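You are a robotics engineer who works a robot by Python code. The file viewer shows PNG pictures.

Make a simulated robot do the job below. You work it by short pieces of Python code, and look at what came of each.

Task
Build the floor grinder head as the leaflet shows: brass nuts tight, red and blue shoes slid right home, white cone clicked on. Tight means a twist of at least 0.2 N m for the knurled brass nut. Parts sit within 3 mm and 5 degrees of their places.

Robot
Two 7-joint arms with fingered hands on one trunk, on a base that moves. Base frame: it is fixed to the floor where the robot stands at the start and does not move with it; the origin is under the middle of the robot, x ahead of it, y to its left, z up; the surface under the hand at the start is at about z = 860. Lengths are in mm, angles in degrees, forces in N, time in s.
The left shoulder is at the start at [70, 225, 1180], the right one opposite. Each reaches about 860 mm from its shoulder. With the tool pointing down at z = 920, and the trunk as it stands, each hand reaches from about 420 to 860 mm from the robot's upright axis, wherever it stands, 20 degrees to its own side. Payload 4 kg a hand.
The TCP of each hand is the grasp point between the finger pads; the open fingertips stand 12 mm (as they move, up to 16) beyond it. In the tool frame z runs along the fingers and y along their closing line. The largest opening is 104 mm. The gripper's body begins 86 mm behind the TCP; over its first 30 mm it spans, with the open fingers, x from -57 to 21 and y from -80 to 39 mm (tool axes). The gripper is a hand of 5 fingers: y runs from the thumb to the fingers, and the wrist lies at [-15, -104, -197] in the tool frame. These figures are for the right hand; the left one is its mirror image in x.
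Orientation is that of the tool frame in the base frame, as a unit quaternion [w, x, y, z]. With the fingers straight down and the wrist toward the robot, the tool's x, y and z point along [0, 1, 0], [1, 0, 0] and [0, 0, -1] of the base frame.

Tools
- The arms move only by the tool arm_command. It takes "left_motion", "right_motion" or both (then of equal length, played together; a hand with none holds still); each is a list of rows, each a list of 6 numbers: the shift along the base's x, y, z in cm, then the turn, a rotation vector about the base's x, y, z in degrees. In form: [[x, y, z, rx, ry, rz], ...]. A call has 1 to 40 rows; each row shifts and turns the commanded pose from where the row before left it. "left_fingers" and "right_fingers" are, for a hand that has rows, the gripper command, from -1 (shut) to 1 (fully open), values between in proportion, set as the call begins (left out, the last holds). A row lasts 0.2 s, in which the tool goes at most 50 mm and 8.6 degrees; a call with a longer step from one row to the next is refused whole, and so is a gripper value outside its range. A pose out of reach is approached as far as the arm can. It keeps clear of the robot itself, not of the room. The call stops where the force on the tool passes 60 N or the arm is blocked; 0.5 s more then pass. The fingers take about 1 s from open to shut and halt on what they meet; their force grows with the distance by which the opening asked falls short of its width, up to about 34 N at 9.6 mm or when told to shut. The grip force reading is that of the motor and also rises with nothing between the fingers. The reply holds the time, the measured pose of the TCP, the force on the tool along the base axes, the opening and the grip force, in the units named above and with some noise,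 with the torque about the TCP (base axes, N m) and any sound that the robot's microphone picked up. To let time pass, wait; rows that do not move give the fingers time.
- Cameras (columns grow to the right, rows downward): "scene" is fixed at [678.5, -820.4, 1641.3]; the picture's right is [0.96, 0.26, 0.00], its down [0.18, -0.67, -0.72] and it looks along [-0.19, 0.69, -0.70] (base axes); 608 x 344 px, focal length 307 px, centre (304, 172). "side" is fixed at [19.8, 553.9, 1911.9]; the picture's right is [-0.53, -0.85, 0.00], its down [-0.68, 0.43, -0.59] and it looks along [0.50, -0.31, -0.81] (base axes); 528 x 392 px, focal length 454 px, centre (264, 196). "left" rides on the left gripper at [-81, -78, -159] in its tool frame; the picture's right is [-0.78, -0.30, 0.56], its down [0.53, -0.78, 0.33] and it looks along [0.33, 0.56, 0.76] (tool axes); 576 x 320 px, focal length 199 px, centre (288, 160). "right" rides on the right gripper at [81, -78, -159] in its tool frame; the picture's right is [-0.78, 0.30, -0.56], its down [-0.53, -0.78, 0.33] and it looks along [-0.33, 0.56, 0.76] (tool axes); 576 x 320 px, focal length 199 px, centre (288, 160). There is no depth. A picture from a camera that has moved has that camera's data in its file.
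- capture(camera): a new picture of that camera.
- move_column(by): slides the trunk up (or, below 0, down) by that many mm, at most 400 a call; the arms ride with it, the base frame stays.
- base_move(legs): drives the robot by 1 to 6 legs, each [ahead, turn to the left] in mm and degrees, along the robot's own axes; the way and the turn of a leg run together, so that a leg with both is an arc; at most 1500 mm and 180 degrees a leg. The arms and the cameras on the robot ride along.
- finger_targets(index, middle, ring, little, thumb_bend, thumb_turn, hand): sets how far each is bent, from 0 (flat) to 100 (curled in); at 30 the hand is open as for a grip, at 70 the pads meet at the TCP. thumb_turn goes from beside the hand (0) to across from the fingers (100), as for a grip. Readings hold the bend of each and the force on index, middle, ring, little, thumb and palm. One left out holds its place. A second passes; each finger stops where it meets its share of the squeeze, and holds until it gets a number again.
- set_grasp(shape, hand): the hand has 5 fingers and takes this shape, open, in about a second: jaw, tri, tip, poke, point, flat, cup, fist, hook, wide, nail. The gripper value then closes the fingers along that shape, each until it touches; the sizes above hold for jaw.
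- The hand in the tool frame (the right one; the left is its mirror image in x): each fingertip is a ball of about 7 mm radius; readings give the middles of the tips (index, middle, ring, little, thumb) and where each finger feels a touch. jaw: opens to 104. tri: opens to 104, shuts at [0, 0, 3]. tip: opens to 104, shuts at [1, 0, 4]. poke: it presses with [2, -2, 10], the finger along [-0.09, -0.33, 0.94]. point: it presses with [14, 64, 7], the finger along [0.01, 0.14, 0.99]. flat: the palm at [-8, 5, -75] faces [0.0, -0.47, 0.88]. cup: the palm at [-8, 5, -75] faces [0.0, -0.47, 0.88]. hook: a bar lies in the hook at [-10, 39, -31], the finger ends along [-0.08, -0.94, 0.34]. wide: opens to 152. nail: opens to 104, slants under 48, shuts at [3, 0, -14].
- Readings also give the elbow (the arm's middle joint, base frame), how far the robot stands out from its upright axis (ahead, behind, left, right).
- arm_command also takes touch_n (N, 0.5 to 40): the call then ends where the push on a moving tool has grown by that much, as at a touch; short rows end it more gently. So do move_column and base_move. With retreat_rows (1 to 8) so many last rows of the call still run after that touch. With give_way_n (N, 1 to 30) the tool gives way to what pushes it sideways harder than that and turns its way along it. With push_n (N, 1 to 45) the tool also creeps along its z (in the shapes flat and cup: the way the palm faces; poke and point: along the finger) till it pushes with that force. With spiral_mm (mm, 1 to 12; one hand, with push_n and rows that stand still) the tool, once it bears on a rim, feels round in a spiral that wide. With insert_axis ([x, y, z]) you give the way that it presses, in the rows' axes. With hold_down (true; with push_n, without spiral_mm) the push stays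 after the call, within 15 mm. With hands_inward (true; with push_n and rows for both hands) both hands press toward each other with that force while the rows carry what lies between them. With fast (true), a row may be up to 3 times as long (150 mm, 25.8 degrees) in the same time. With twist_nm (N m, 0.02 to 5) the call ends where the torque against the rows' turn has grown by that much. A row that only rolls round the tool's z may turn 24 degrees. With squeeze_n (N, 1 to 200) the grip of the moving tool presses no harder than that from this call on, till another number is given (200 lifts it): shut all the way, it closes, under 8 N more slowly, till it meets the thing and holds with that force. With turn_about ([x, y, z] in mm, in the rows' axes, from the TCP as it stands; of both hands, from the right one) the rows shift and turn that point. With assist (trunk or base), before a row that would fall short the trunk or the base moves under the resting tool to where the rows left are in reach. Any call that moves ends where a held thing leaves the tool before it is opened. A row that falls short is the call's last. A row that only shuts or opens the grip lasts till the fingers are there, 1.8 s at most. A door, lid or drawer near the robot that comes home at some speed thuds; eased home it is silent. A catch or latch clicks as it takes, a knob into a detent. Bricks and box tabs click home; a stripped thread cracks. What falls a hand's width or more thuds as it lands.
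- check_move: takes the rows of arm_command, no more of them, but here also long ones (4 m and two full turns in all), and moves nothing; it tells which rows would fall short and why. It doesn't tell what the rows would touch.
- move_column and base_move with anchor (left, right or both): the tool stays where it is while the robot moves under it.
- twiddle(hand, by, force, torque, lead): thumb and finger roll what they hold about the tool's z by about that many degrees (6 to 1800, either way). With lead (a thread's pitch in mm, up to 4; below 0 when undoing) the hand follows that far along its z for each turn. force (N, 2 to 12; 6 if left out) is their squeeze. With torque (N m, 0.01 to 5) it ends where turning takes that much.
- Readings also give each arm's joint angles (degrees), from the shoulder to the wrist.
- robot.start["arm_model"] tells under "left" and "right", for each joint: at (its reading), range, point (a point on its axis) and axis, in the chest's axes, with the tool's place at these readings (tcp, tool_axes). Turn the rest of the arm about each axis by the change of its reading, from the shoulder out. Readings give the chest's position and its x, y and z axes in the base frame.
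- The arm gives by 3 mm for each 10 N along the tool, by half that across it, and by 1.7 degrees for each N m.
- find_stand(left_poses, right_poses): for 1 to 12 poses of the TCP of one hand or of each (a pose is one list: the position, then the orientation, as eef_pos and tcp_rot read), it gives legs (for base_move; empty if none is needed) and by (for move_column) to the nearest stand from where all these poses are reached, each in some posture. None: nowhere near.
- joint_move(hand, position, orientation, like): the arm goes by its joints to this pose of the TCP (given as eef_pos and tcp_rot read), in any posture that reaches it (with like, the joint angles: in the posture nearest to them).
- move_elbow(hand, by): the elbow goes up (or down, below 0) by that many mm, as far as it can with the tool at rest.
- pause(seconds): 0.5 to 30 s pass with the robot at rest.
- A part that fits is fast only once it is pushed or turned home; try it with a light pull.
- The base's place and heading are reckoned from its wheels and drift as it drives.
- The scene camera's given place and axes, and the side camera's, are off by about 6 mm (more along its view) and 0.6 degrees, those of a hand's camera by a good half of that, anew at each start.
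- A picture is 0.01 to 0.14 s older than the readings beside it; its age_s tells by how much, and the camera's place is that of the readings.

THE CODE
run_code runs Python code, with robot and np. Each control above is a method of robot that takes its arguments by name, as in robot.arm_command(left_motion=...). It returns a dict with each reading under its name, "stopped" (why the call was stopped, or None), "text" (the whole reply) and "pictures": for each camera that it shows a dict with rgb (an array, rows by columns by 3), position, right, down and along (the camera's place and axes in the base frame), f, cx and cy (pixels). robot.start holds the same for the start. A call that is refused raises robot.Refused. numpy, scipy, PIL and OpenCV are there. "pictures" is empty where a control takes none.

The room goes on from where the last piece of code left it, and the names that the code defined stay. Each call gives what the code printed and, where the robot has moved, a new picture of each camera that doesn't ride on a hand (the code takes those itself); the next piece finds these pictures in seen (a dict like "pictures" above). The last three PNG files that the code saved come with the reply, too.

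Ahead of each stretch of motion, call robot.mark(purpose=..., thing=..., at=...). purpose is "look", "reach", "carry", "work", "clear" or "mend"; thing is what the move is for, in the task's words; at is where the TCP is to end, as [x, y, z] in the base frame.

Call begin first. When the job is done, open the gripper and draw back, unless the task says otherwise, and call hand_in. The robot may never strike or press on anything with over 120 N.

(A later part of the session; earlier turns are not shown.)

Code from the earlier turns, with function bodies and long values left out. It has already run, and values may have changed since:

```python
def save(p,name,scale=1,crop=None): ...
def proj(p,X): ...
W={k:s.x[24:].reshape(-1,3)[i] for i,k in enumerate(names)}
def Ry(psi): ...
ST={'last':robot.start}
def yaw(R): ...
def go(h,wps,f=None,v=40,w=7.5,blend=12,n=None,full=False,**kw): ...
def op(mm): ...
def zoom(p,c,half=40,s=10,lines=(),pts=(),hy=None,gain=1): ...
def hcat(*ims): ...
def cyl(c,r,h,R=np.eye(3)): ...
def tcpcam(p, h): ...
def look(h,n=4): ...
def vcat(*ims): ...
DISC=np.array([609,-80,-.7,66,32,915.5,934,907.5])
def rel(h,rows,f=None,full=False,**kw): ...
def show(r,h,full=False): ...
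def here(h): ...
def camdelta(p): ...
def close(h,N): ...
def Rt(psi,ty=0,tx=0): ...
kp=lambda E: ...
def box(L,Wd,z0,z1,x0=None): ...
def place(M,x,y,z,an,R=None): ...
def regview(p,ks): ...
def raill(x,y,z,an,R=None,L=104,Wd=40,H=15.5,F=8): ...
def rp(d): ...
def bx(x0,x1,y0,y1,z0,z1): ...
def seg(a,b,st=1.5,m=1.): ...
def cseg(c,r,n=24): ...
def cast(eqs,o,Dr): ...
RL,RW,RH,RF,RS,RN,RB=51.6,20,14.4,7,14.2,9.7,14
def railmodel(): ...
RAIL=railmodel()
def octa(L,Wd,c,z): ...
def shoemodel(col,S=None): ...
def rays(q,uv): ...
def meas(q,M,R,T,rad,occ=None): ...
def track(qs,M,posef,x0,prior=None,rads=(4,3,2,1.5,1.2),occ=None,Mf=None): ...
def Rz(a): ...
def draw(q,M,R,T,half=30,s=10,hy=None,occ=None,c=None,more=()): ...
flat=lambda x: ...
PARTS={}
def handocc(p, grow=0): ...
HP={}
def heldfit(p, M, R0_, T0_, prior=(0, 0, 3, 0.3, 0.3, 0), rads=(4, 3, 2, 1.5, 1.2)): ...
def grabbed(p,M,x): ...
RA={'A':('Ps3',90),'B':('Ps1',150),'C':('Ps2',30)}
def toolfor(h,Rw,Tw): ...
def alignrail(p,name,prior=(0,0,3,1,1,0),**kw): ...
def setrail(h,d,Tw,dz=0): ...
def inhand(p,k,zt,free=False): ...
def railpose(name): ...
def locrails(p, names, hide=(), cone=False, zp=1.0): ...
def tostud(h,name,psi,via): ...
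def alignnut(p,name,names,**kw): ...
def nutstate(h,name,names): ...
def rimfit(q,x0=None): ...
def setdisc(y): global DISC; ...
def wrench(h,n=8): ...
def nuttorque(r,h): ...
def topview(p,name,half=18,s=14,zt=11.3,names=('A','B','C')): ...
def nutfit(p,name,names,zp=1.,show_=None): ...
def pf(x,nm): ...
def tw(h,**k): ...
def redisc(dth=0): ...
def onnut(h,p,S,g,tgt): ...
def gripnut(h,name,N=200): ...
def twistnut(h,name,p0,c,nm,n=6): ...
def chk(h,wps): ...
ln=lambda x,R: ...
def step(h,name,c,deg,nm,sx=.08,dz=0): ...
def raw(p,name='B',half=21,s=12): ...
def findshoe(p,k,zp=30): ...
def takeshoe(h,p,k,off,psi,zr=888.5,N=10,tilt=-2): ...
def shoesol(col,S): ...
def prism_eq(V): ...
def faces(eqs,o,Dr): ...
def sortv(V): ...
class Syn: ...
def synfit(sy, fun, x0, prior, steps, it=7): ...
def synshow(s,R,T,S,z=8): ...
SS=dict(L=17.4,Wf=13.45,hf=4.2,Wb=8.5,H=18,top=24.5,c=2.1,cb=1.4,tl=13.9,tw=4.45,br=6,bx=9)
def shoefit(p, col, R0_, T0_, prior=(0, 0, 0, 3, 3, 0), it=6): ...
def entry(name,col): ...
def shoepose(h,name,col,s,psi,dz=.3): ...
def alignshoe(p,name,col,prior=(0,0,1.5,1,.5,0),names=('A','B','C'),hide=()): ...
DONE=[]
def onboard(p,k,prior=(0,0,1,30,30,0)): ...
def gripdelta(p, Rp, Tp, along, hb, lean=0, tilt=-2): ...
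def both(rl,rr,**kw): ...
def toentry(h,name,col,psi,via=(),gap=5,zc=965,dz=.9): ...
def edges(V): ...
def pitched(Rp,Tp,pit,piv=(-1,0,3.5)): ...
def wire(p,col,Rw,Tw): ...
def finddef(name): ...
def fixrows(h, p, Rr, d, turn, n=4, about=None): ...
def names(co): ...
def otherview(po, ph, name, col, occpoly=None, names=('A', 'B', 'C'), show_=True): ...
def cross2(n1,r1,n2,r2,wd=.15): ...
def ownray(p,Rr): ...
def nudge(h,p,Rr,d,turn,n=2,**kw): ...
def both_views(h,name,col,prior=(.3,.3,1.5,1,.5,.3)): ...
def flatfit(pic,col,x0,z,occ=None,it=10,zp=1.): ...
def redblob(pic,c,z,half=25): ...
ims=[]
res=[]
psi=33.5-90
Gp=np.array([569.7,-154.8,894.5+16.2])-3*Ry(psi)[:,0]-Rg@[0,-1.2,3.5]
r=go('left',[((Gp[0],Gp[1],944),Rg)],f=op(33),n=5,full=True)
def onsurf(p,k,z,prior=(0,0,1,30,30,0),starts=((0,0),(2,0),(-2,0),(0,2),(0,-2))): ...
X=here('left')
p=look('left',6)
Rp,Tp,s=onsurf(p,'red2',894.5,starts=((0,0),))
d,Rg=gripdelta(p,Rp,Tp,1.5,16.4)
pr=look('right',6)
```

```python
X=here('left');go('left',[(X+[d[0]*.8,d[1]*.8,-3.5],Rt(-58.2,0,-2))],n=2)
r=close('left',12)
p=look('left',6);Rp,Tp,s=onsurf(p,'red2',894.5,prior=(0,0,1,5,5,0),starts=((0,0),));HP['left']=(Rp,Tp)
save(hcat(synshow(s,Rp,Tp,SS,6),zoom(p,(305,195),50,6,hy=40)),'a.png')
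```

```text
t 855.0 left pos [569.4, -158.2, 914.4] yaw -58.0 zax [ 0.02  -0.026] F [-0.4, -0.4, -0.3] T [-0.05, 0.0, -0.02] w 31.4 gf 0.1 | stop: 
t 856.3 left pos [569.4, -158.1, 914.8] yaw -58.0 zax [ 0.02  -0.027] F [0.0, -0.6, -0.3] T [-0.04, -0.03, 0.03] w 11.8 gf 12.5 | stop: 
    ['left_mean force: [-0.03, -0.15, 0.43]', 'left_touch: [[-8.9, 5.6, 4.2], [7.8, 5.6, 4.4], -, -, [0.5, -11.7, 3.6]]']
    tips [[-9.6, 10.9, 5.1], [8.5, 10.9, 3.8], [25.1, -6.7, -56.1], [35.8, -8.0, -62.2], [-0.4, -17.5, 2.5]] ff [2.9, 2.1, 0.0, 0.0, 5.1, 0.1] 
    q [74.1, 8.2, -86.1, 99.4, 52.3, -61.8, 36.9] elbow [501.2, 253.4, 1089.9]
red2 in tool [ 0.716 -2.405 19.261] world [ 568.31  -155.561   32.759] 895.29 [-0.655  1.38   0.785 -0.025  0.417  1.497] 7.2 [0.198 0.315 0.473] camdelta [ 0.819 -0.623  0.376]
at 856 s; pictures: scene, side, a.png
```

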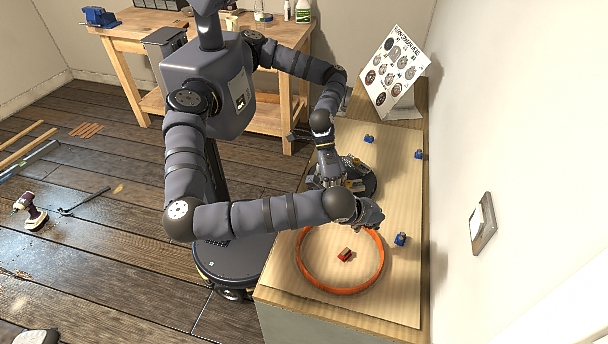

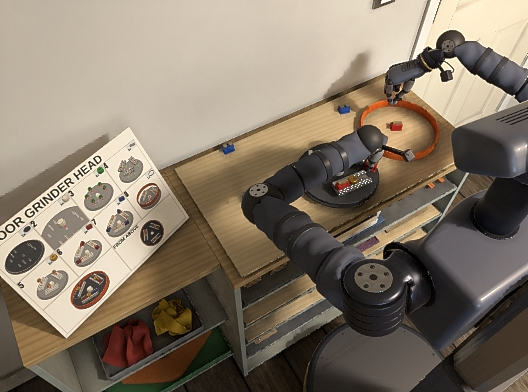

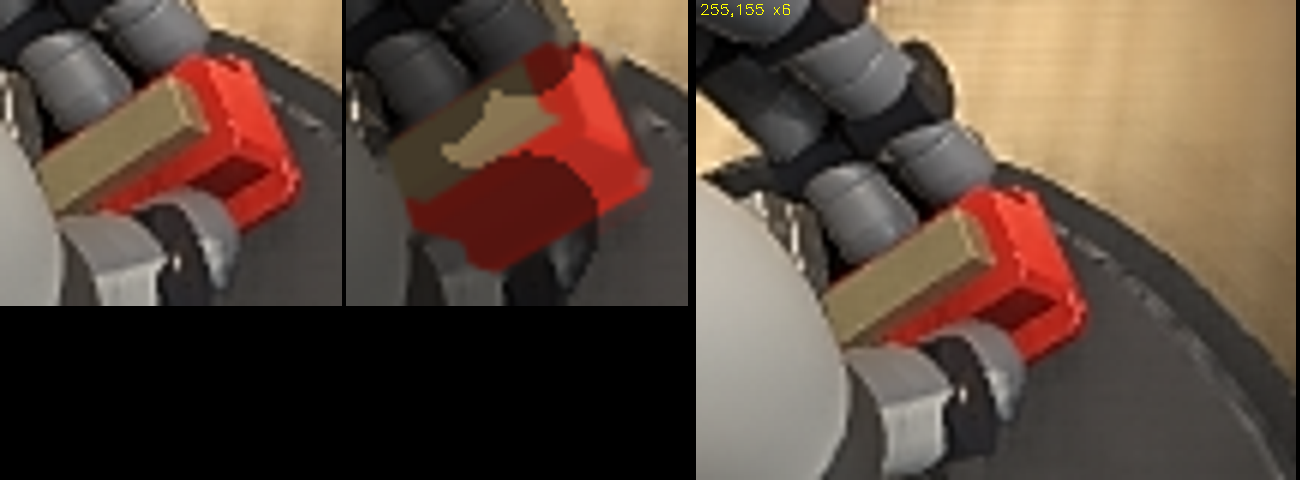

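```python
X1,R1=shoepose('left','C','red',RL+SS['L']+4,-64.7,.6);X=here('left');print(X1,X,X1-X,yaw(R1))
u=entry('C','red')[1]
robot.mark(purpose='carry',thing='red shoe',at=[float(v) for v in X1])
go('left',[(X+u*2+[0,0,6],None),(np.r_[X1[:2],X[2]+22.3],R1)],blend=3,n=5,full=True)
p,Rr2,N,rv=both_views('left','C','red')
```

```text
[ 569.802 -158.247  935.919] [ 569.4 -158.1  914.8] [ 0.402 -0.147 21.119] -65.36166557114481
t 857.7 left pos [568.9, -158.5, 935.0] yaw -65.6 zax [ 0.024 -0.024] F [0.2, 0.4, -1.0] T [0.01, 0.02, 0.01] w 11.2 gf 12.2 | stop: 
    ['left_touch: [[-8.4, 6.2, 3.8], [8.0, 7.1, 3.3], -, -, [-0.1, -10.2, 2.5]]']
    tips [[-8.8, 9.8, 4.6], [8.1, 10.2, 3.4], [25.7, -4.3, -65.0], [36.1, -6.4, -70.4], [0.7, -14.5, 2.3]] ff [5.6, 4.7, 0.1, 0.0, 10.4, 0.1] 
    q [76.9, 8.9, -85.2, 98.4, 60.6, -59.3, 26.7] elbow [510.1, 257.9, 1109.6]
locrails [ 0.51   0.22   0.796  0.171 -0.08  -0.247] 0.25 26 [143, 0, 1]
held change [-0.57   1.23  -0.472  2.337  4.006 -2.472] 6.6 
 centre (along,side,up) [73.352 -2.273 -0.507] nose [ 4.417 -1.558 -1.796] turn [-2.322 -4.194 -2.443]
locrails [-0.358  1.191 -0.438 -0.565  0.041  0.99 ] 0.24 65 [39, 74, 141]
rail free [ 0.087 -0.132  0.096  0.001 -0.028  0.485] shoe [ 0.167 -0.406 -0.3    0.467  1.315 -0.378] 6.5 
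 nose [ 4.547 -2.24  -1.174] turn [-1.104 -1.101 -2.058] ray [-0.274 -0.599 -0.752]
=> nose [ 4.724 -1.979 -0.935]
at 858 s; pictures: scene, side, a.png, b.png
```

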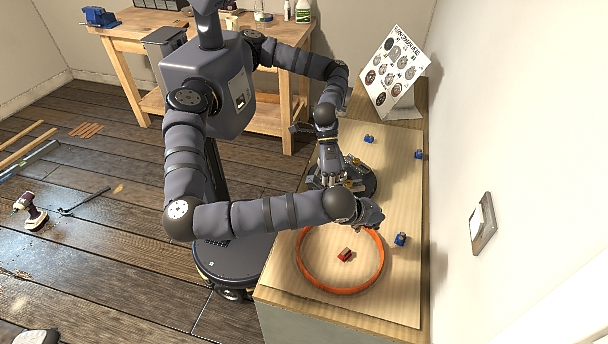

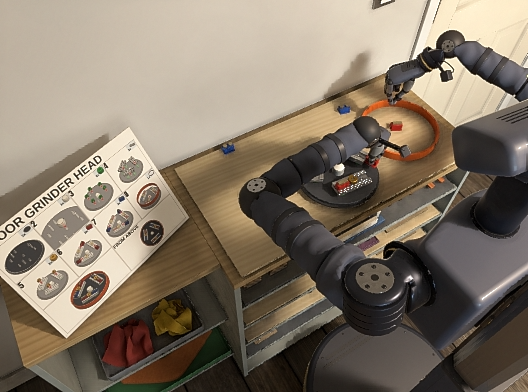

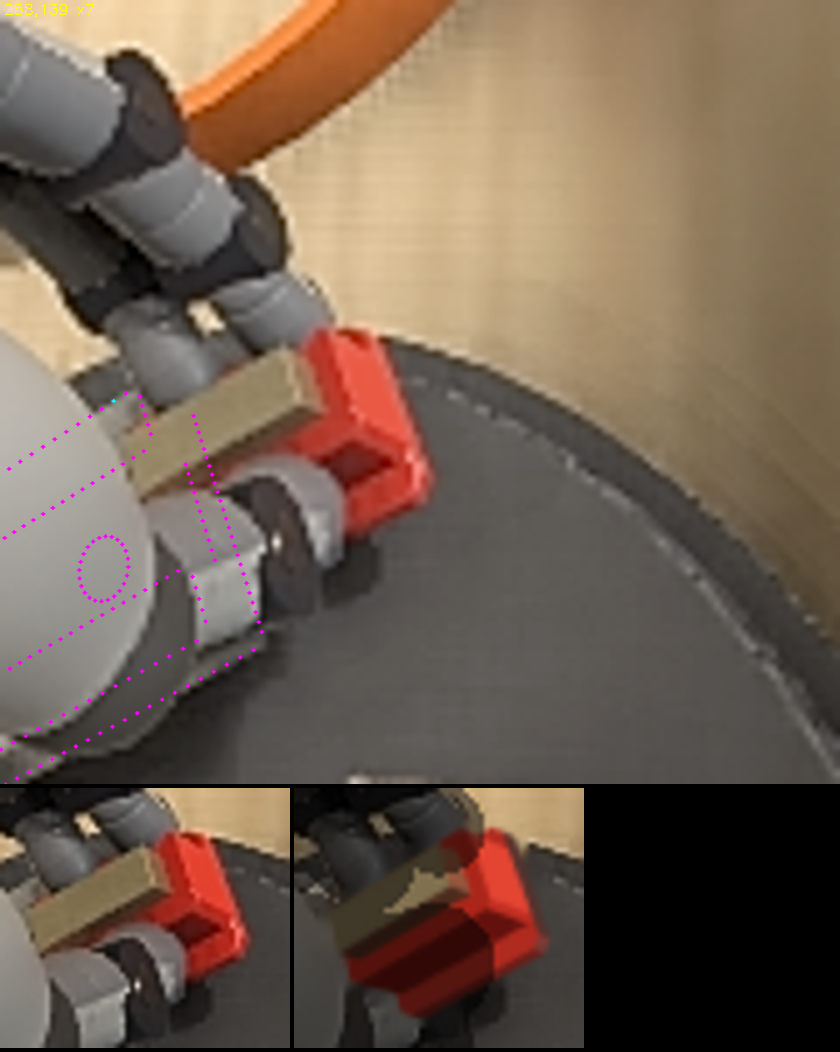

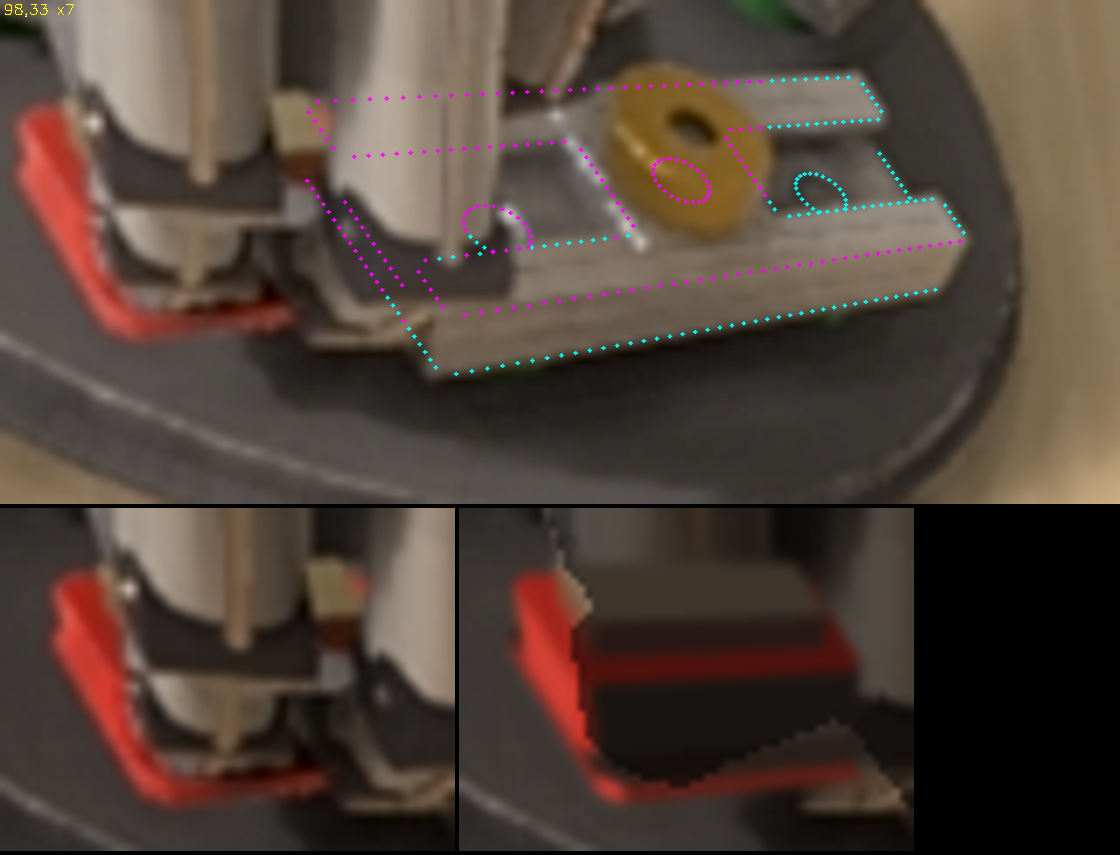

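```python
nudge('left',p,Rr2,(-1.5,2.0,1.6),(1.3,2.0,2.2),n=3,full=True)
HP['left']=shoefit(p,'red',*HP['left'],(.3,.3,1.5,1,1,.3))[:2]
p,Rr2,N,rv=both_views('left','C','red')
```

```text
t 858.7 left pos [572.9, -160.1, 937.6] yaw -63.5 zax [ 0.064 -0.028] F [-0.4, 0.0, -0.2] T [-0.03, -0.03, 0.0] w 8.1 gf 11.9 | stop: 
    ['left_touch: [[-7.5, 6.7, 3.9], [6.7, 7.2, 6.8], -, -, [-0.1, -12.0, 3.0]]']
    tips [[-8.0, 8.0, 3.6], [9.0, 9.2, 3.9], [25.7, -4.3, -65.0], [36.1, -6.4, -70.4], [0.2, -12.8, 2.1]] ff [5.3, 4.7, 0.1, 0.1, 10.0, 0.0] 
    q [76.9, 8.5, -85.6, 99.9, 55.8, -60.2, 31.0] elbow [508.3, 256.2, 1109.7]
locrails [-0.371 -0.517  1.114  0.621 -0.224  0.279] 0.23 25 [142, 0, 0]
held change [ 0.678 -0.123 -0.033  0.699  0.689 -0.572] 6.3 
 centre (along,side,up) [70.495  0.771  2.   ] nose [1.514 1.149 1.31 ] turn [-1.523 -2.255 -1.269]
locrails [-0.324  0.918 -0.568 -0.581 -0.023  0.873] 0.25 64 [39, 71, 133]
rail free [-1.686 -3.949  3.948 -0.07  -0.002  0.194] shoe [-0.017 -2.575  1.651 -0.19   2.418 -0.28 ] 6.0 
 nose [ 0.392  0.478 -2.243] turn [-1.741 -3.262 -1.701] ray [-0.278 -0.595 -0.754]
=> nose [ 0.893  1.886 -0.319]
at 859 s; pictures: scene, side, a.png, b.png
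```

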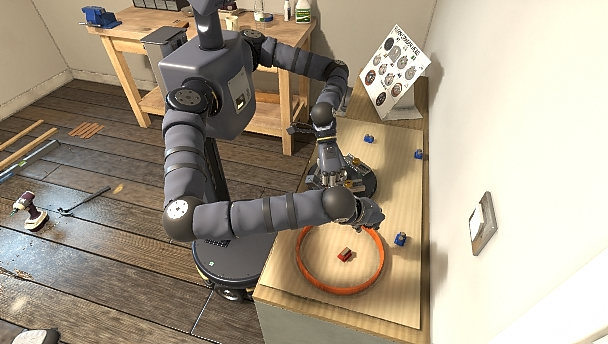

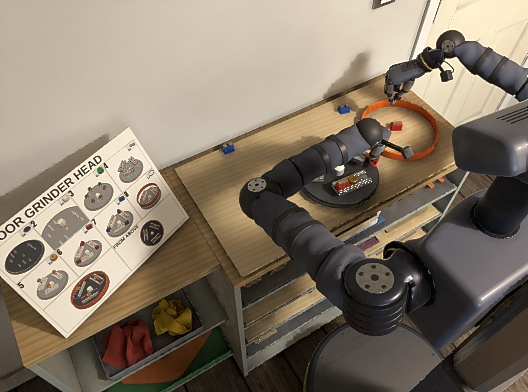

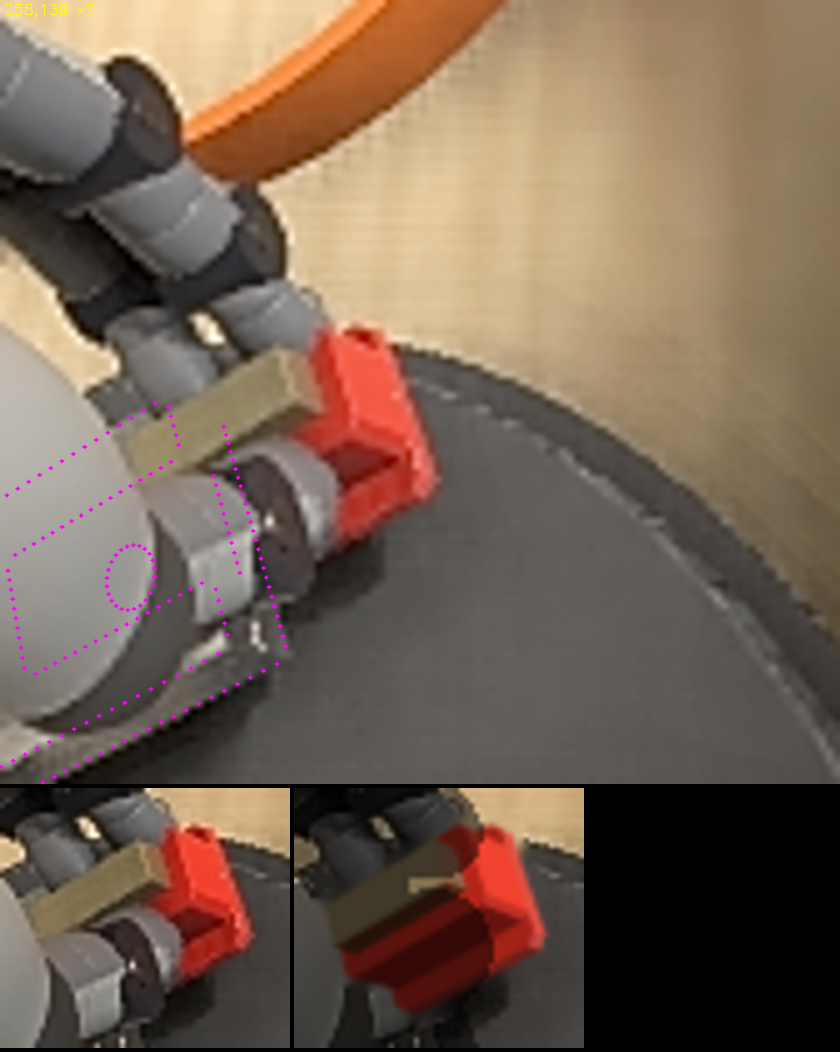

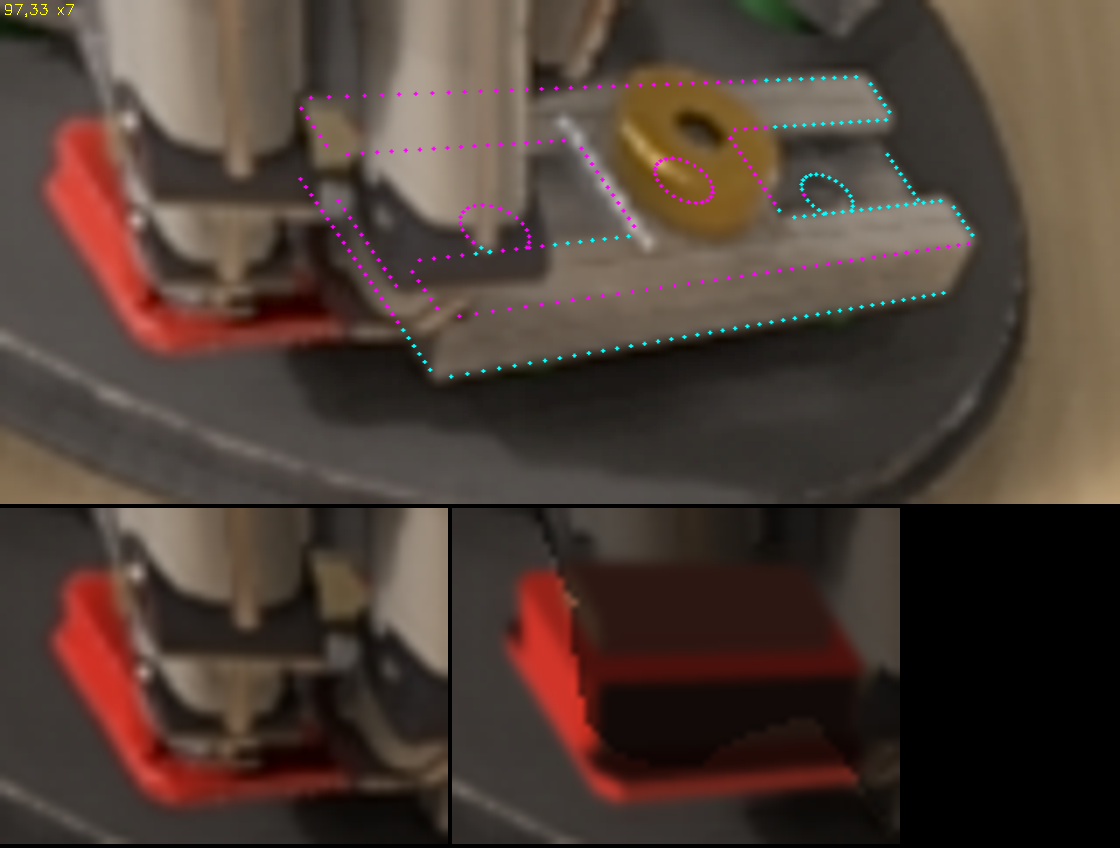

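```python
nudge('left',p,Rr2,(.8,-1.4,.6),(1.5,2.3,1.4),n=3,full=True,squeeze_n=6)
HP['left']=shoefit(p,'red',*HP['left'],(.3,.3,1.5,1,1,.3))[:2]
p,Rr2,N,rv=both_views('left','C','red')
```

```text
t 859.8 left pos [569.0, -158.2, 936.9] yaw -62.4 zax [ 0.113 -0.034] F [1.2, -0.4, -1.4] T [-0.05, -0.02, 0.0] w 8.4 gf 6.0 | stop: 
    ['left_touch: [[-9.5, 7.3, 4.2], [6.9, 6.8, 5.3], -, -, [-0.2, -11.0, 3.3]]']
    tips [[-9.9, 9.0, 3.9], [9.0, 9.2, 3.9], [25.7, -4.3, -65.0], [36.1, -6.4, -70.4], [0.6, -13.1, 2.7]] ff [2.4, 2.7, 0.1, 0.1, 5.3, 0.0] 
    q [76.4, 9.0, -86.2, 102.7, 50.5, -61.2, 34.8] elbow [506.0, 258.4, 1108.1]
locrails [-0.645 -0.48  -0.098  0.111 -0.031  0.174] 0.23 25 [143, 0, 0]
held change [-0.283  0.228  0.044 -0.143  0.728  0.24 ] 6.1 
 centre (along,side,up) [71.668 -1.507  1.434] nose [ 2.673 -1.669  1.25 ] turn [-0.037 -0.602  0.534]
locrails [-0.255  1.033 -0.32  -0.474 -0.049  0.758] 0.27 64 [25, 90, 154]
rail free [-2.04  -4.724  4.615 -0.071 -0.026  0.244] shoe [-0.658 -2.452  1.899  0.293  1.922  1.466] 6.1 
 nose [ 0.641 -3.248 -2.793] turn [-1.088 -1.541  0.944] ray [-0.27  -0.599 -0.753]
=> nose [ 1.734 -1.043 -0.101]
at 860 s; pictures: scene, side, a.png, b.png
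```

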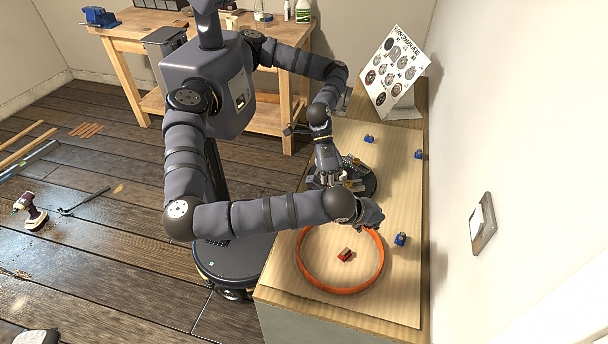

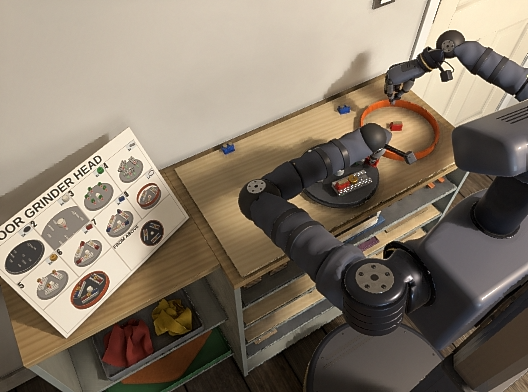

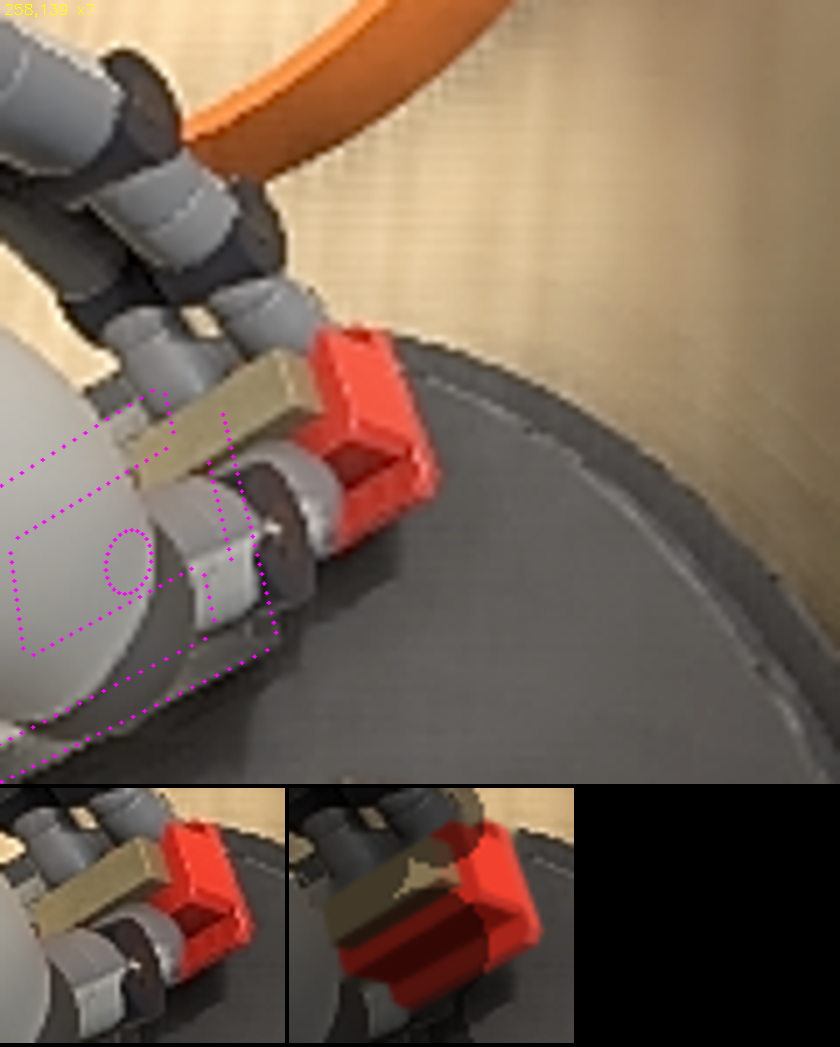

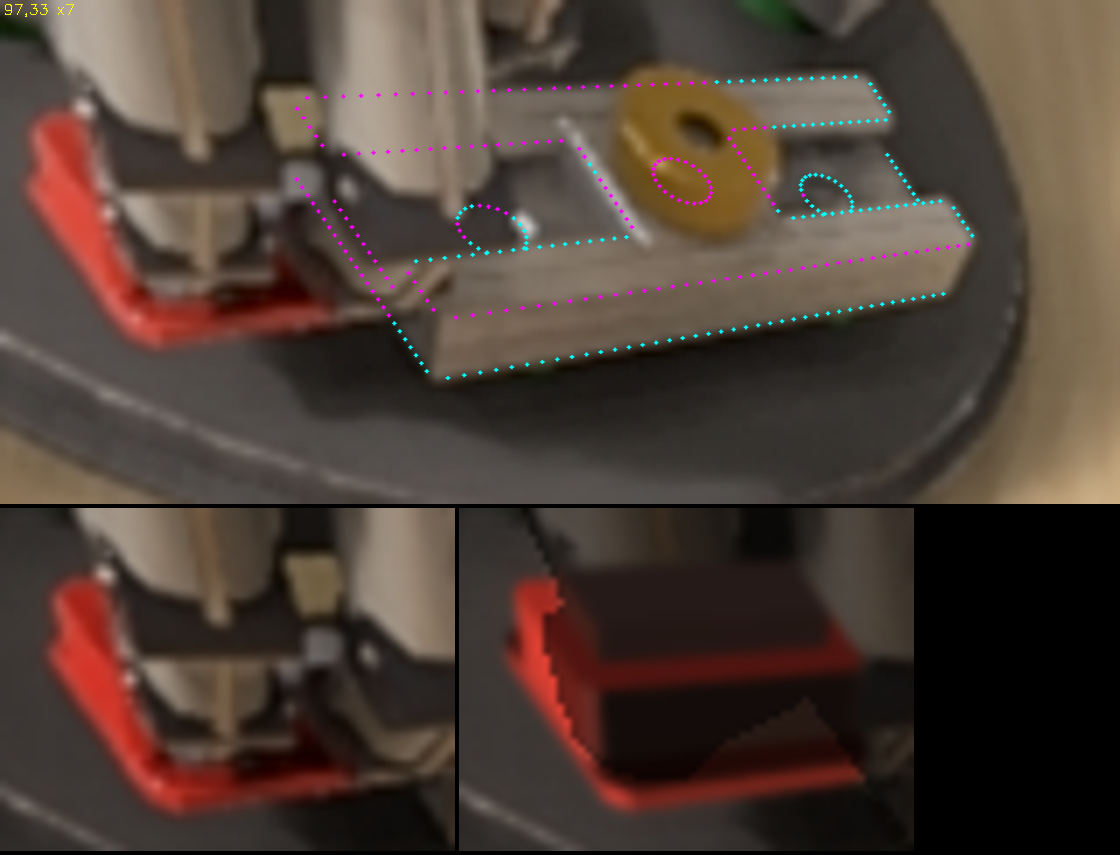

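```python
u=Rr2[:,0].copy();u[2]=0;u/=np.linalg.norm(u);sv=np.cross([0,0,1],u)
robot.mark(purpose='work',thing='red shoe',at=[float(v) for v in here('left')-u*39])
r=rel('left',[list(-u*.4+sv*.8+[0,0,.6])]+[list(-u*1.2)]*3+[list(-u*2)]*3,touch_n=3.5,full=True)
p,Rr2,N,rv=both_views('left','C','red',prior=(.1,.3,1.5,1,.3,.3))
```

```text
t 861.6 left pos [575.1, -156.6, 938.4] yaw -62.5 zax [ 0.113 -0.034] F [0.2, -0.5, 0.0] T [-0.01, 0.04, 0.0] w 0.1 gf 4.2 | stop: stopped in row 7 (left hand): the held thing left the tool; the commanded pose is now the measured one
    tips [[-8.7, 3.9, 3.5], [9.7, 3.8, 3.7], [24.9, -6.8, -55.8], [36.2, -9.4, -60.1], [-0.2, -8.2, 3.5]] ff [0.0, 0.0, 0.0, 0.0, 0.0, 0.0] 
    q [76.5, 9.2, -85.9, 101.7, 51.4, -60.6, 33.5] elbow [505.0, 259.7, 1107.8]
locrails [-0.42  -0.153  0.273  0.386 -0.078  0.033] 0.25 24 [145, 0, 0]
held change [ 0.624 -1.256  0.267 -0.568 -0.177 -1.335] 7.3 
 centre (along,side,up) [64.107  1.74   2.787] nose [-4.888  2.075  2.875] turn [ 0.548  0.284 -1.101]
locrails [-0.479  0.873 -0.161 -0.398 -0.089  0.831] 0.27 62 [43, 59, 149]
rail free [-2.124 -4.768  4.644 -0.081 -0.046  0.144] shoe [ 1.305 -0.547  5.509 -0.174 -2.993  0.297] 5.2 
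 nose [-8.07  -3.057  3.542] turn [-0.628  3.423 -0.434] ray [-0.301 -0.602 -0.739]
=> nose [-4.967  0.313  6.303]
at 862 s; pictures: scene, side, a.png, b.png
```

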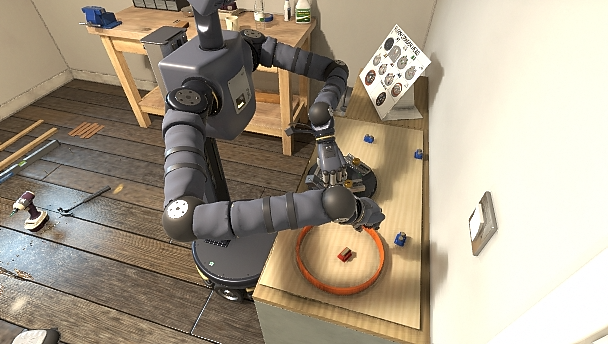

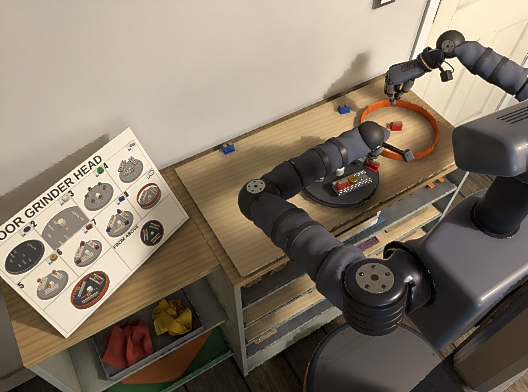

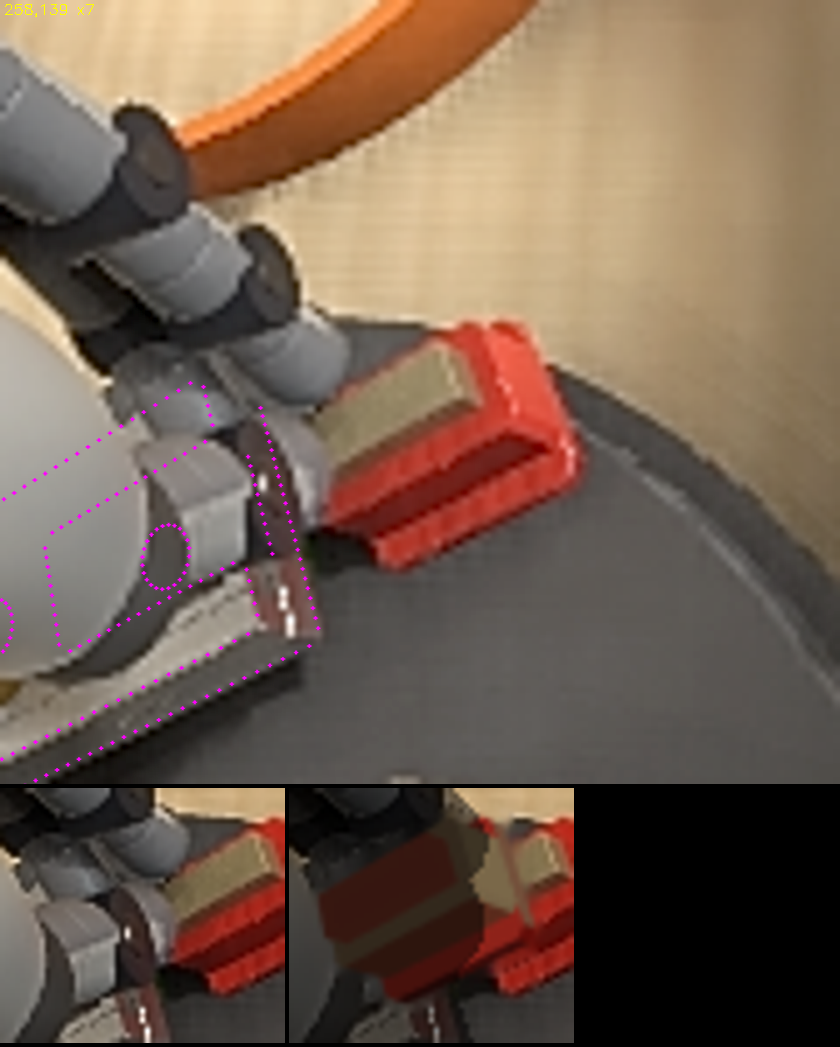

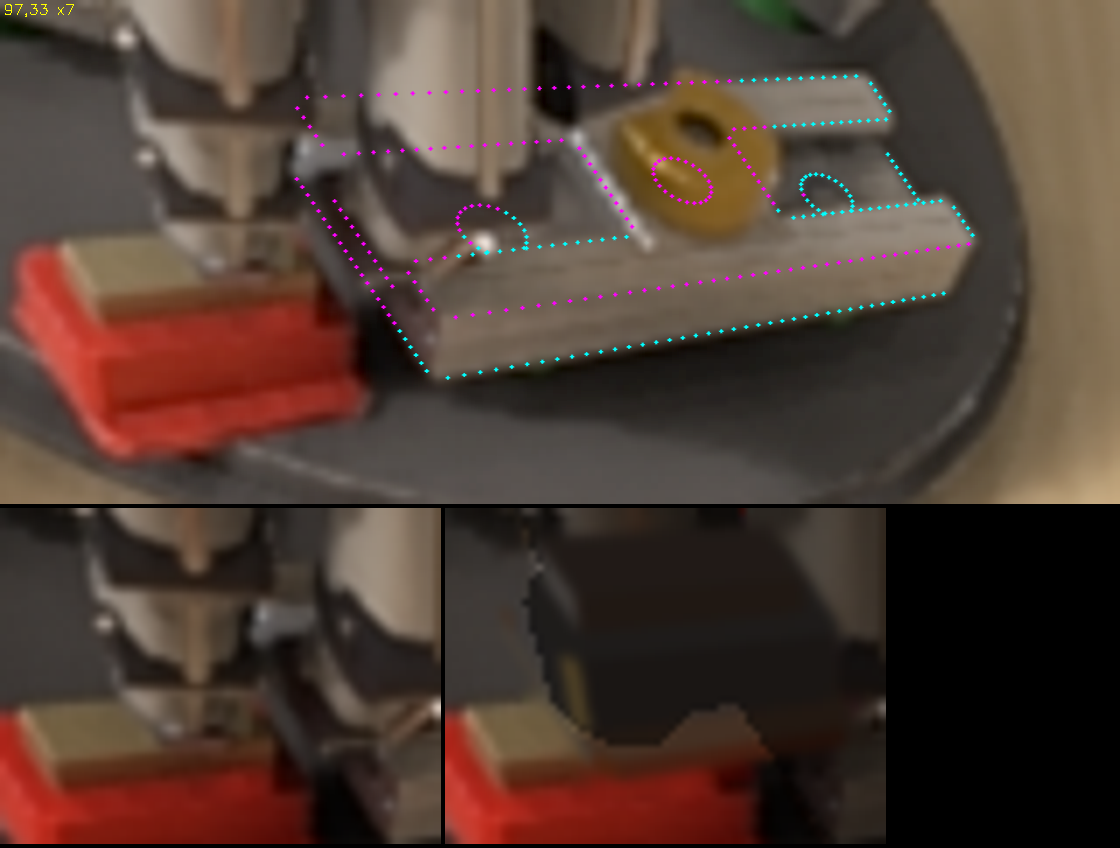

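```python
pr=look('right',8)
for pic,oc in((p,lambda uv:handocc(p)(uv,True)),(pr,None)):
    best=min((flatfit(pic,'red',[565+dx,-160+dy,26],894.5,oc,it=7) for dx,dy in((0,0),(2.5,0),(-2.5,0),(0,2.5),(0,-2.5))),key=lambda t:t[1]);x,e,s,fun=best;print(x,e);res.append(x)
PARTS['red2']=(res[-1][:3]+res[-2][:3])/2;print(PARTS['red2'],np.linalg.norm(PARTS['red2'][:2]-DISC[:2]))
psi=PARTS['red2'][2]-90;Rg=Rt(psi,0,-3);Gp=np.r_[PARTS['red2'][:2],894.5+12.8]-5.5*Ry(psi)[:,0]-Rg@[0,-1.2,3.5];print(Gp)
robot.mark(purpose='mend',thing='red shoe',at=[float(v) for v in Gp])
go('left',[((Gp[0],Gp[1],949),Rg)])
r=robot.set_grasp(shape='tip',hand='left');ST['last']=r;show(r,'left',True)
pm=look('left',10);prm=look('right',10)
save(vcat(zoom(pm,(290,200),80,7,hy=60),zoom(prm,(170,65),80,7,hy=36)),'a.png')
```

```text
[ 567.067 -159.553   25.513    0.653] 6.2
[ 567.302 -160.459   27.031    1.328] 6.3
[ 567.185 -160.006   26.272] 103.14600537474905
[ 562.702 -163.351  910.858]
t 862.3 left pos [562.0, -164.7, 949.3] yaw -63.9 zax [ 0.017 -0.047] F [-0.4, -0.6, 0.4] T [-0.02, 0.01, -0.01] w 0.1 gf 6.0 | stop: 
t 863.2 left pos [562.4, -164.4, 949.3] yaw -63.8 zax [ 0.019 -0.047] F [0.2, 0.0, -0.8] T [0.03, 0.02, -0.03] w 95.5 gf 0.0 | stop: 
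    tips [[-1.8, 54.8, 3.6], [9.7, -3.7, -46.1], [25.4, -7.0, -57.7], [35.4, -8.0, -63.2], [-0.2, -56.9, 2.9]] ff [0.0, 0.0, 0.0, 0.1, 0.0, 0.0] 
    q [77.1, 8.4, -83.8, 100.2, 59.2, -60.9, 30.6] elbow [507.4, 256.4, 1114.3]
at 869 s; pictures: scene, side, a.png
```

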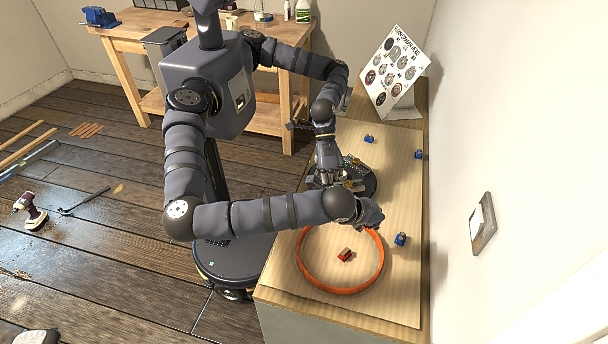

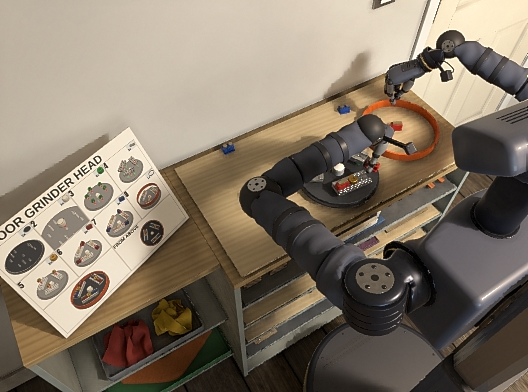

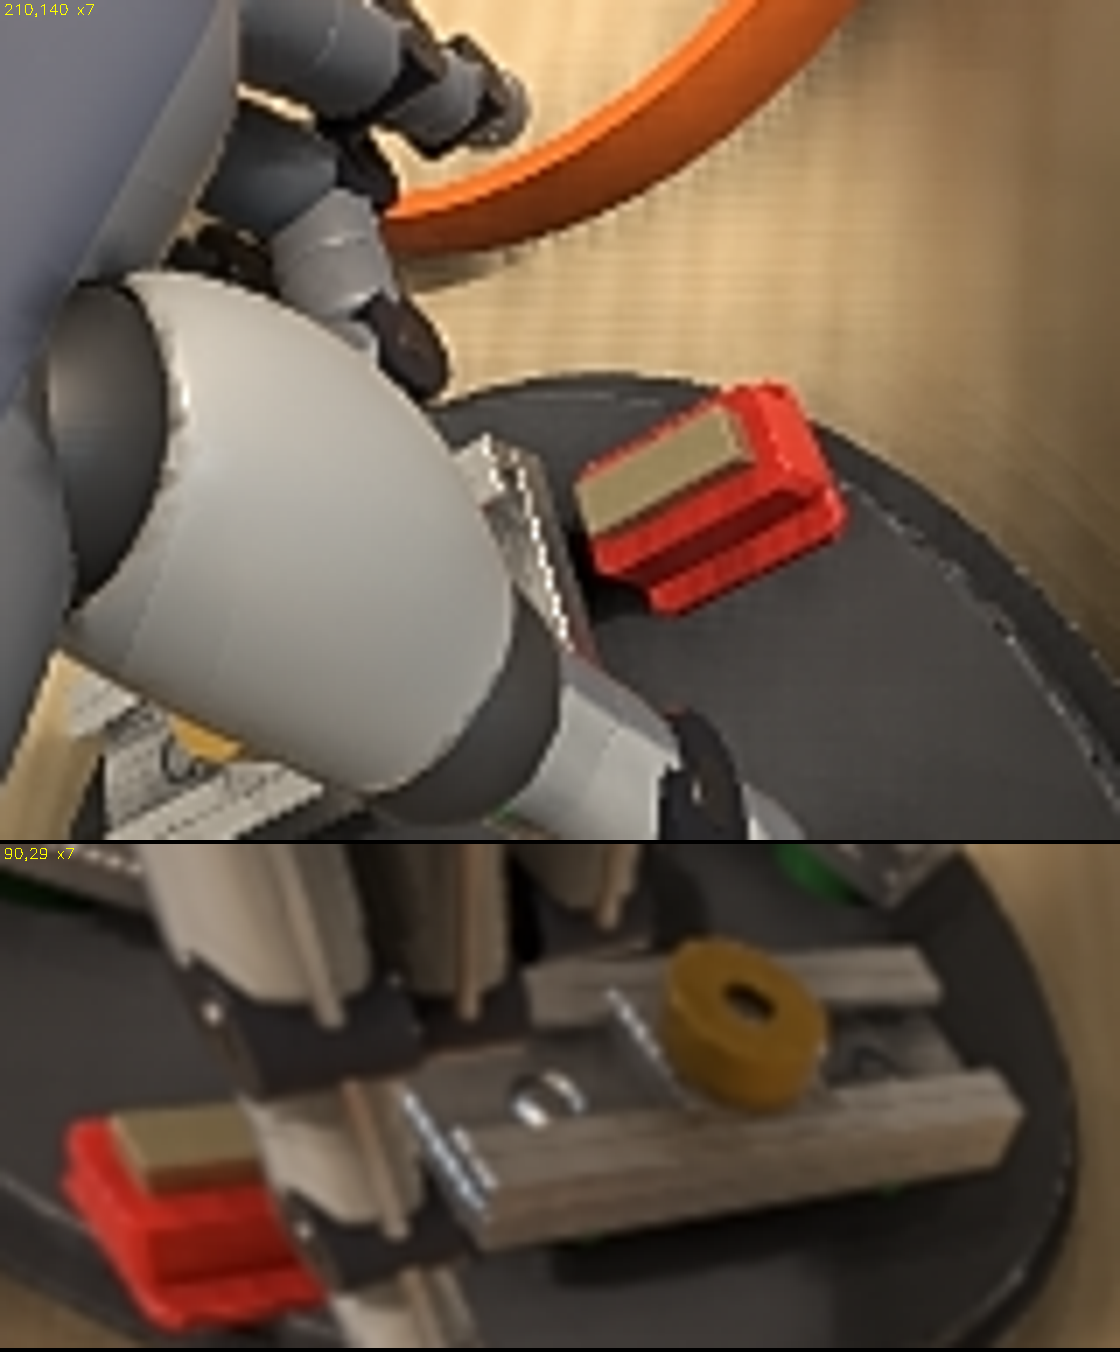

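```python
r=go('left',[((Gp[0],Gp[1],940),Rg)],f=op(33),n=4,full=True)
pm=look('left',8)
Rp,Tp,s=onsurf(pm,'red2',894.5,starts=((0,0),))
hid=[np.vstack(shoesol('red',SS))@Rz(PARTS['red2'][2]).T+np.r_[PARTS['red2'][:2],894.5]]+[cyl([*W[RA[n][0]][:2],935],12.5,12) for n in 'ABC']+[np.vstack(shoesol(c_,SS))@Rz(entry(n,c_)[2]).T+entry(n,c_)[0]+entry(n,c_)[1]*31.5 for n,c_ in DONE]
y,q,RP,occ=locrails(pm,['A'],hide=hid)
a=draw(q,RAIL,*RP['C'],36,14,36,c=proj(q,entry('C','red')[0]+entry('C','red')[1]*48)[0],occ=occ)
b=draw(q,RAIL,*RP['A'],70,7,50,occ=occ)
save(hcat(a,b),'a.png')
```

```text
t 872.3 left pos [561.7, -163.6, 941.0] yaw -63.8 zax [ 0.019 -0.047] F [-0.1, 0.6, 0.3] T [-0.01, -0.04, 0.02] w 44.5 gf 0.0 | stop: 
    tips [[-0.3, 27.8, 3.5], [9.0, -3.7, -48.3], [25.1, -6.9, -55.7], [36.6, -8.0, -63.3], [-0.2, -29.0, 3.2]] ff [0.0, 0.1, 0.0, 0.1, 0.1, 0.0] 
    q [76.2, 8.5, -84.4, 99.9, 58.2, -60.1, 30.4] elbow [507.4, 255.2, 1104.7]
red2 in tool [ 4.931 -3.308 44.434] world [ 566.924 -159.724   24.262] 895.83 [-0.108  0.365  1.33   0.003  0.018 -2.011] 6.5 [0.134 0.141 0.257] camdelta [-1.422 -0.828  1.213]
locrails [-0.388  0.029 -0.192  0.147 -0.01   0.129] 0.26 27 [137]
at 872 s; pictures: scene, side, a.png
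```

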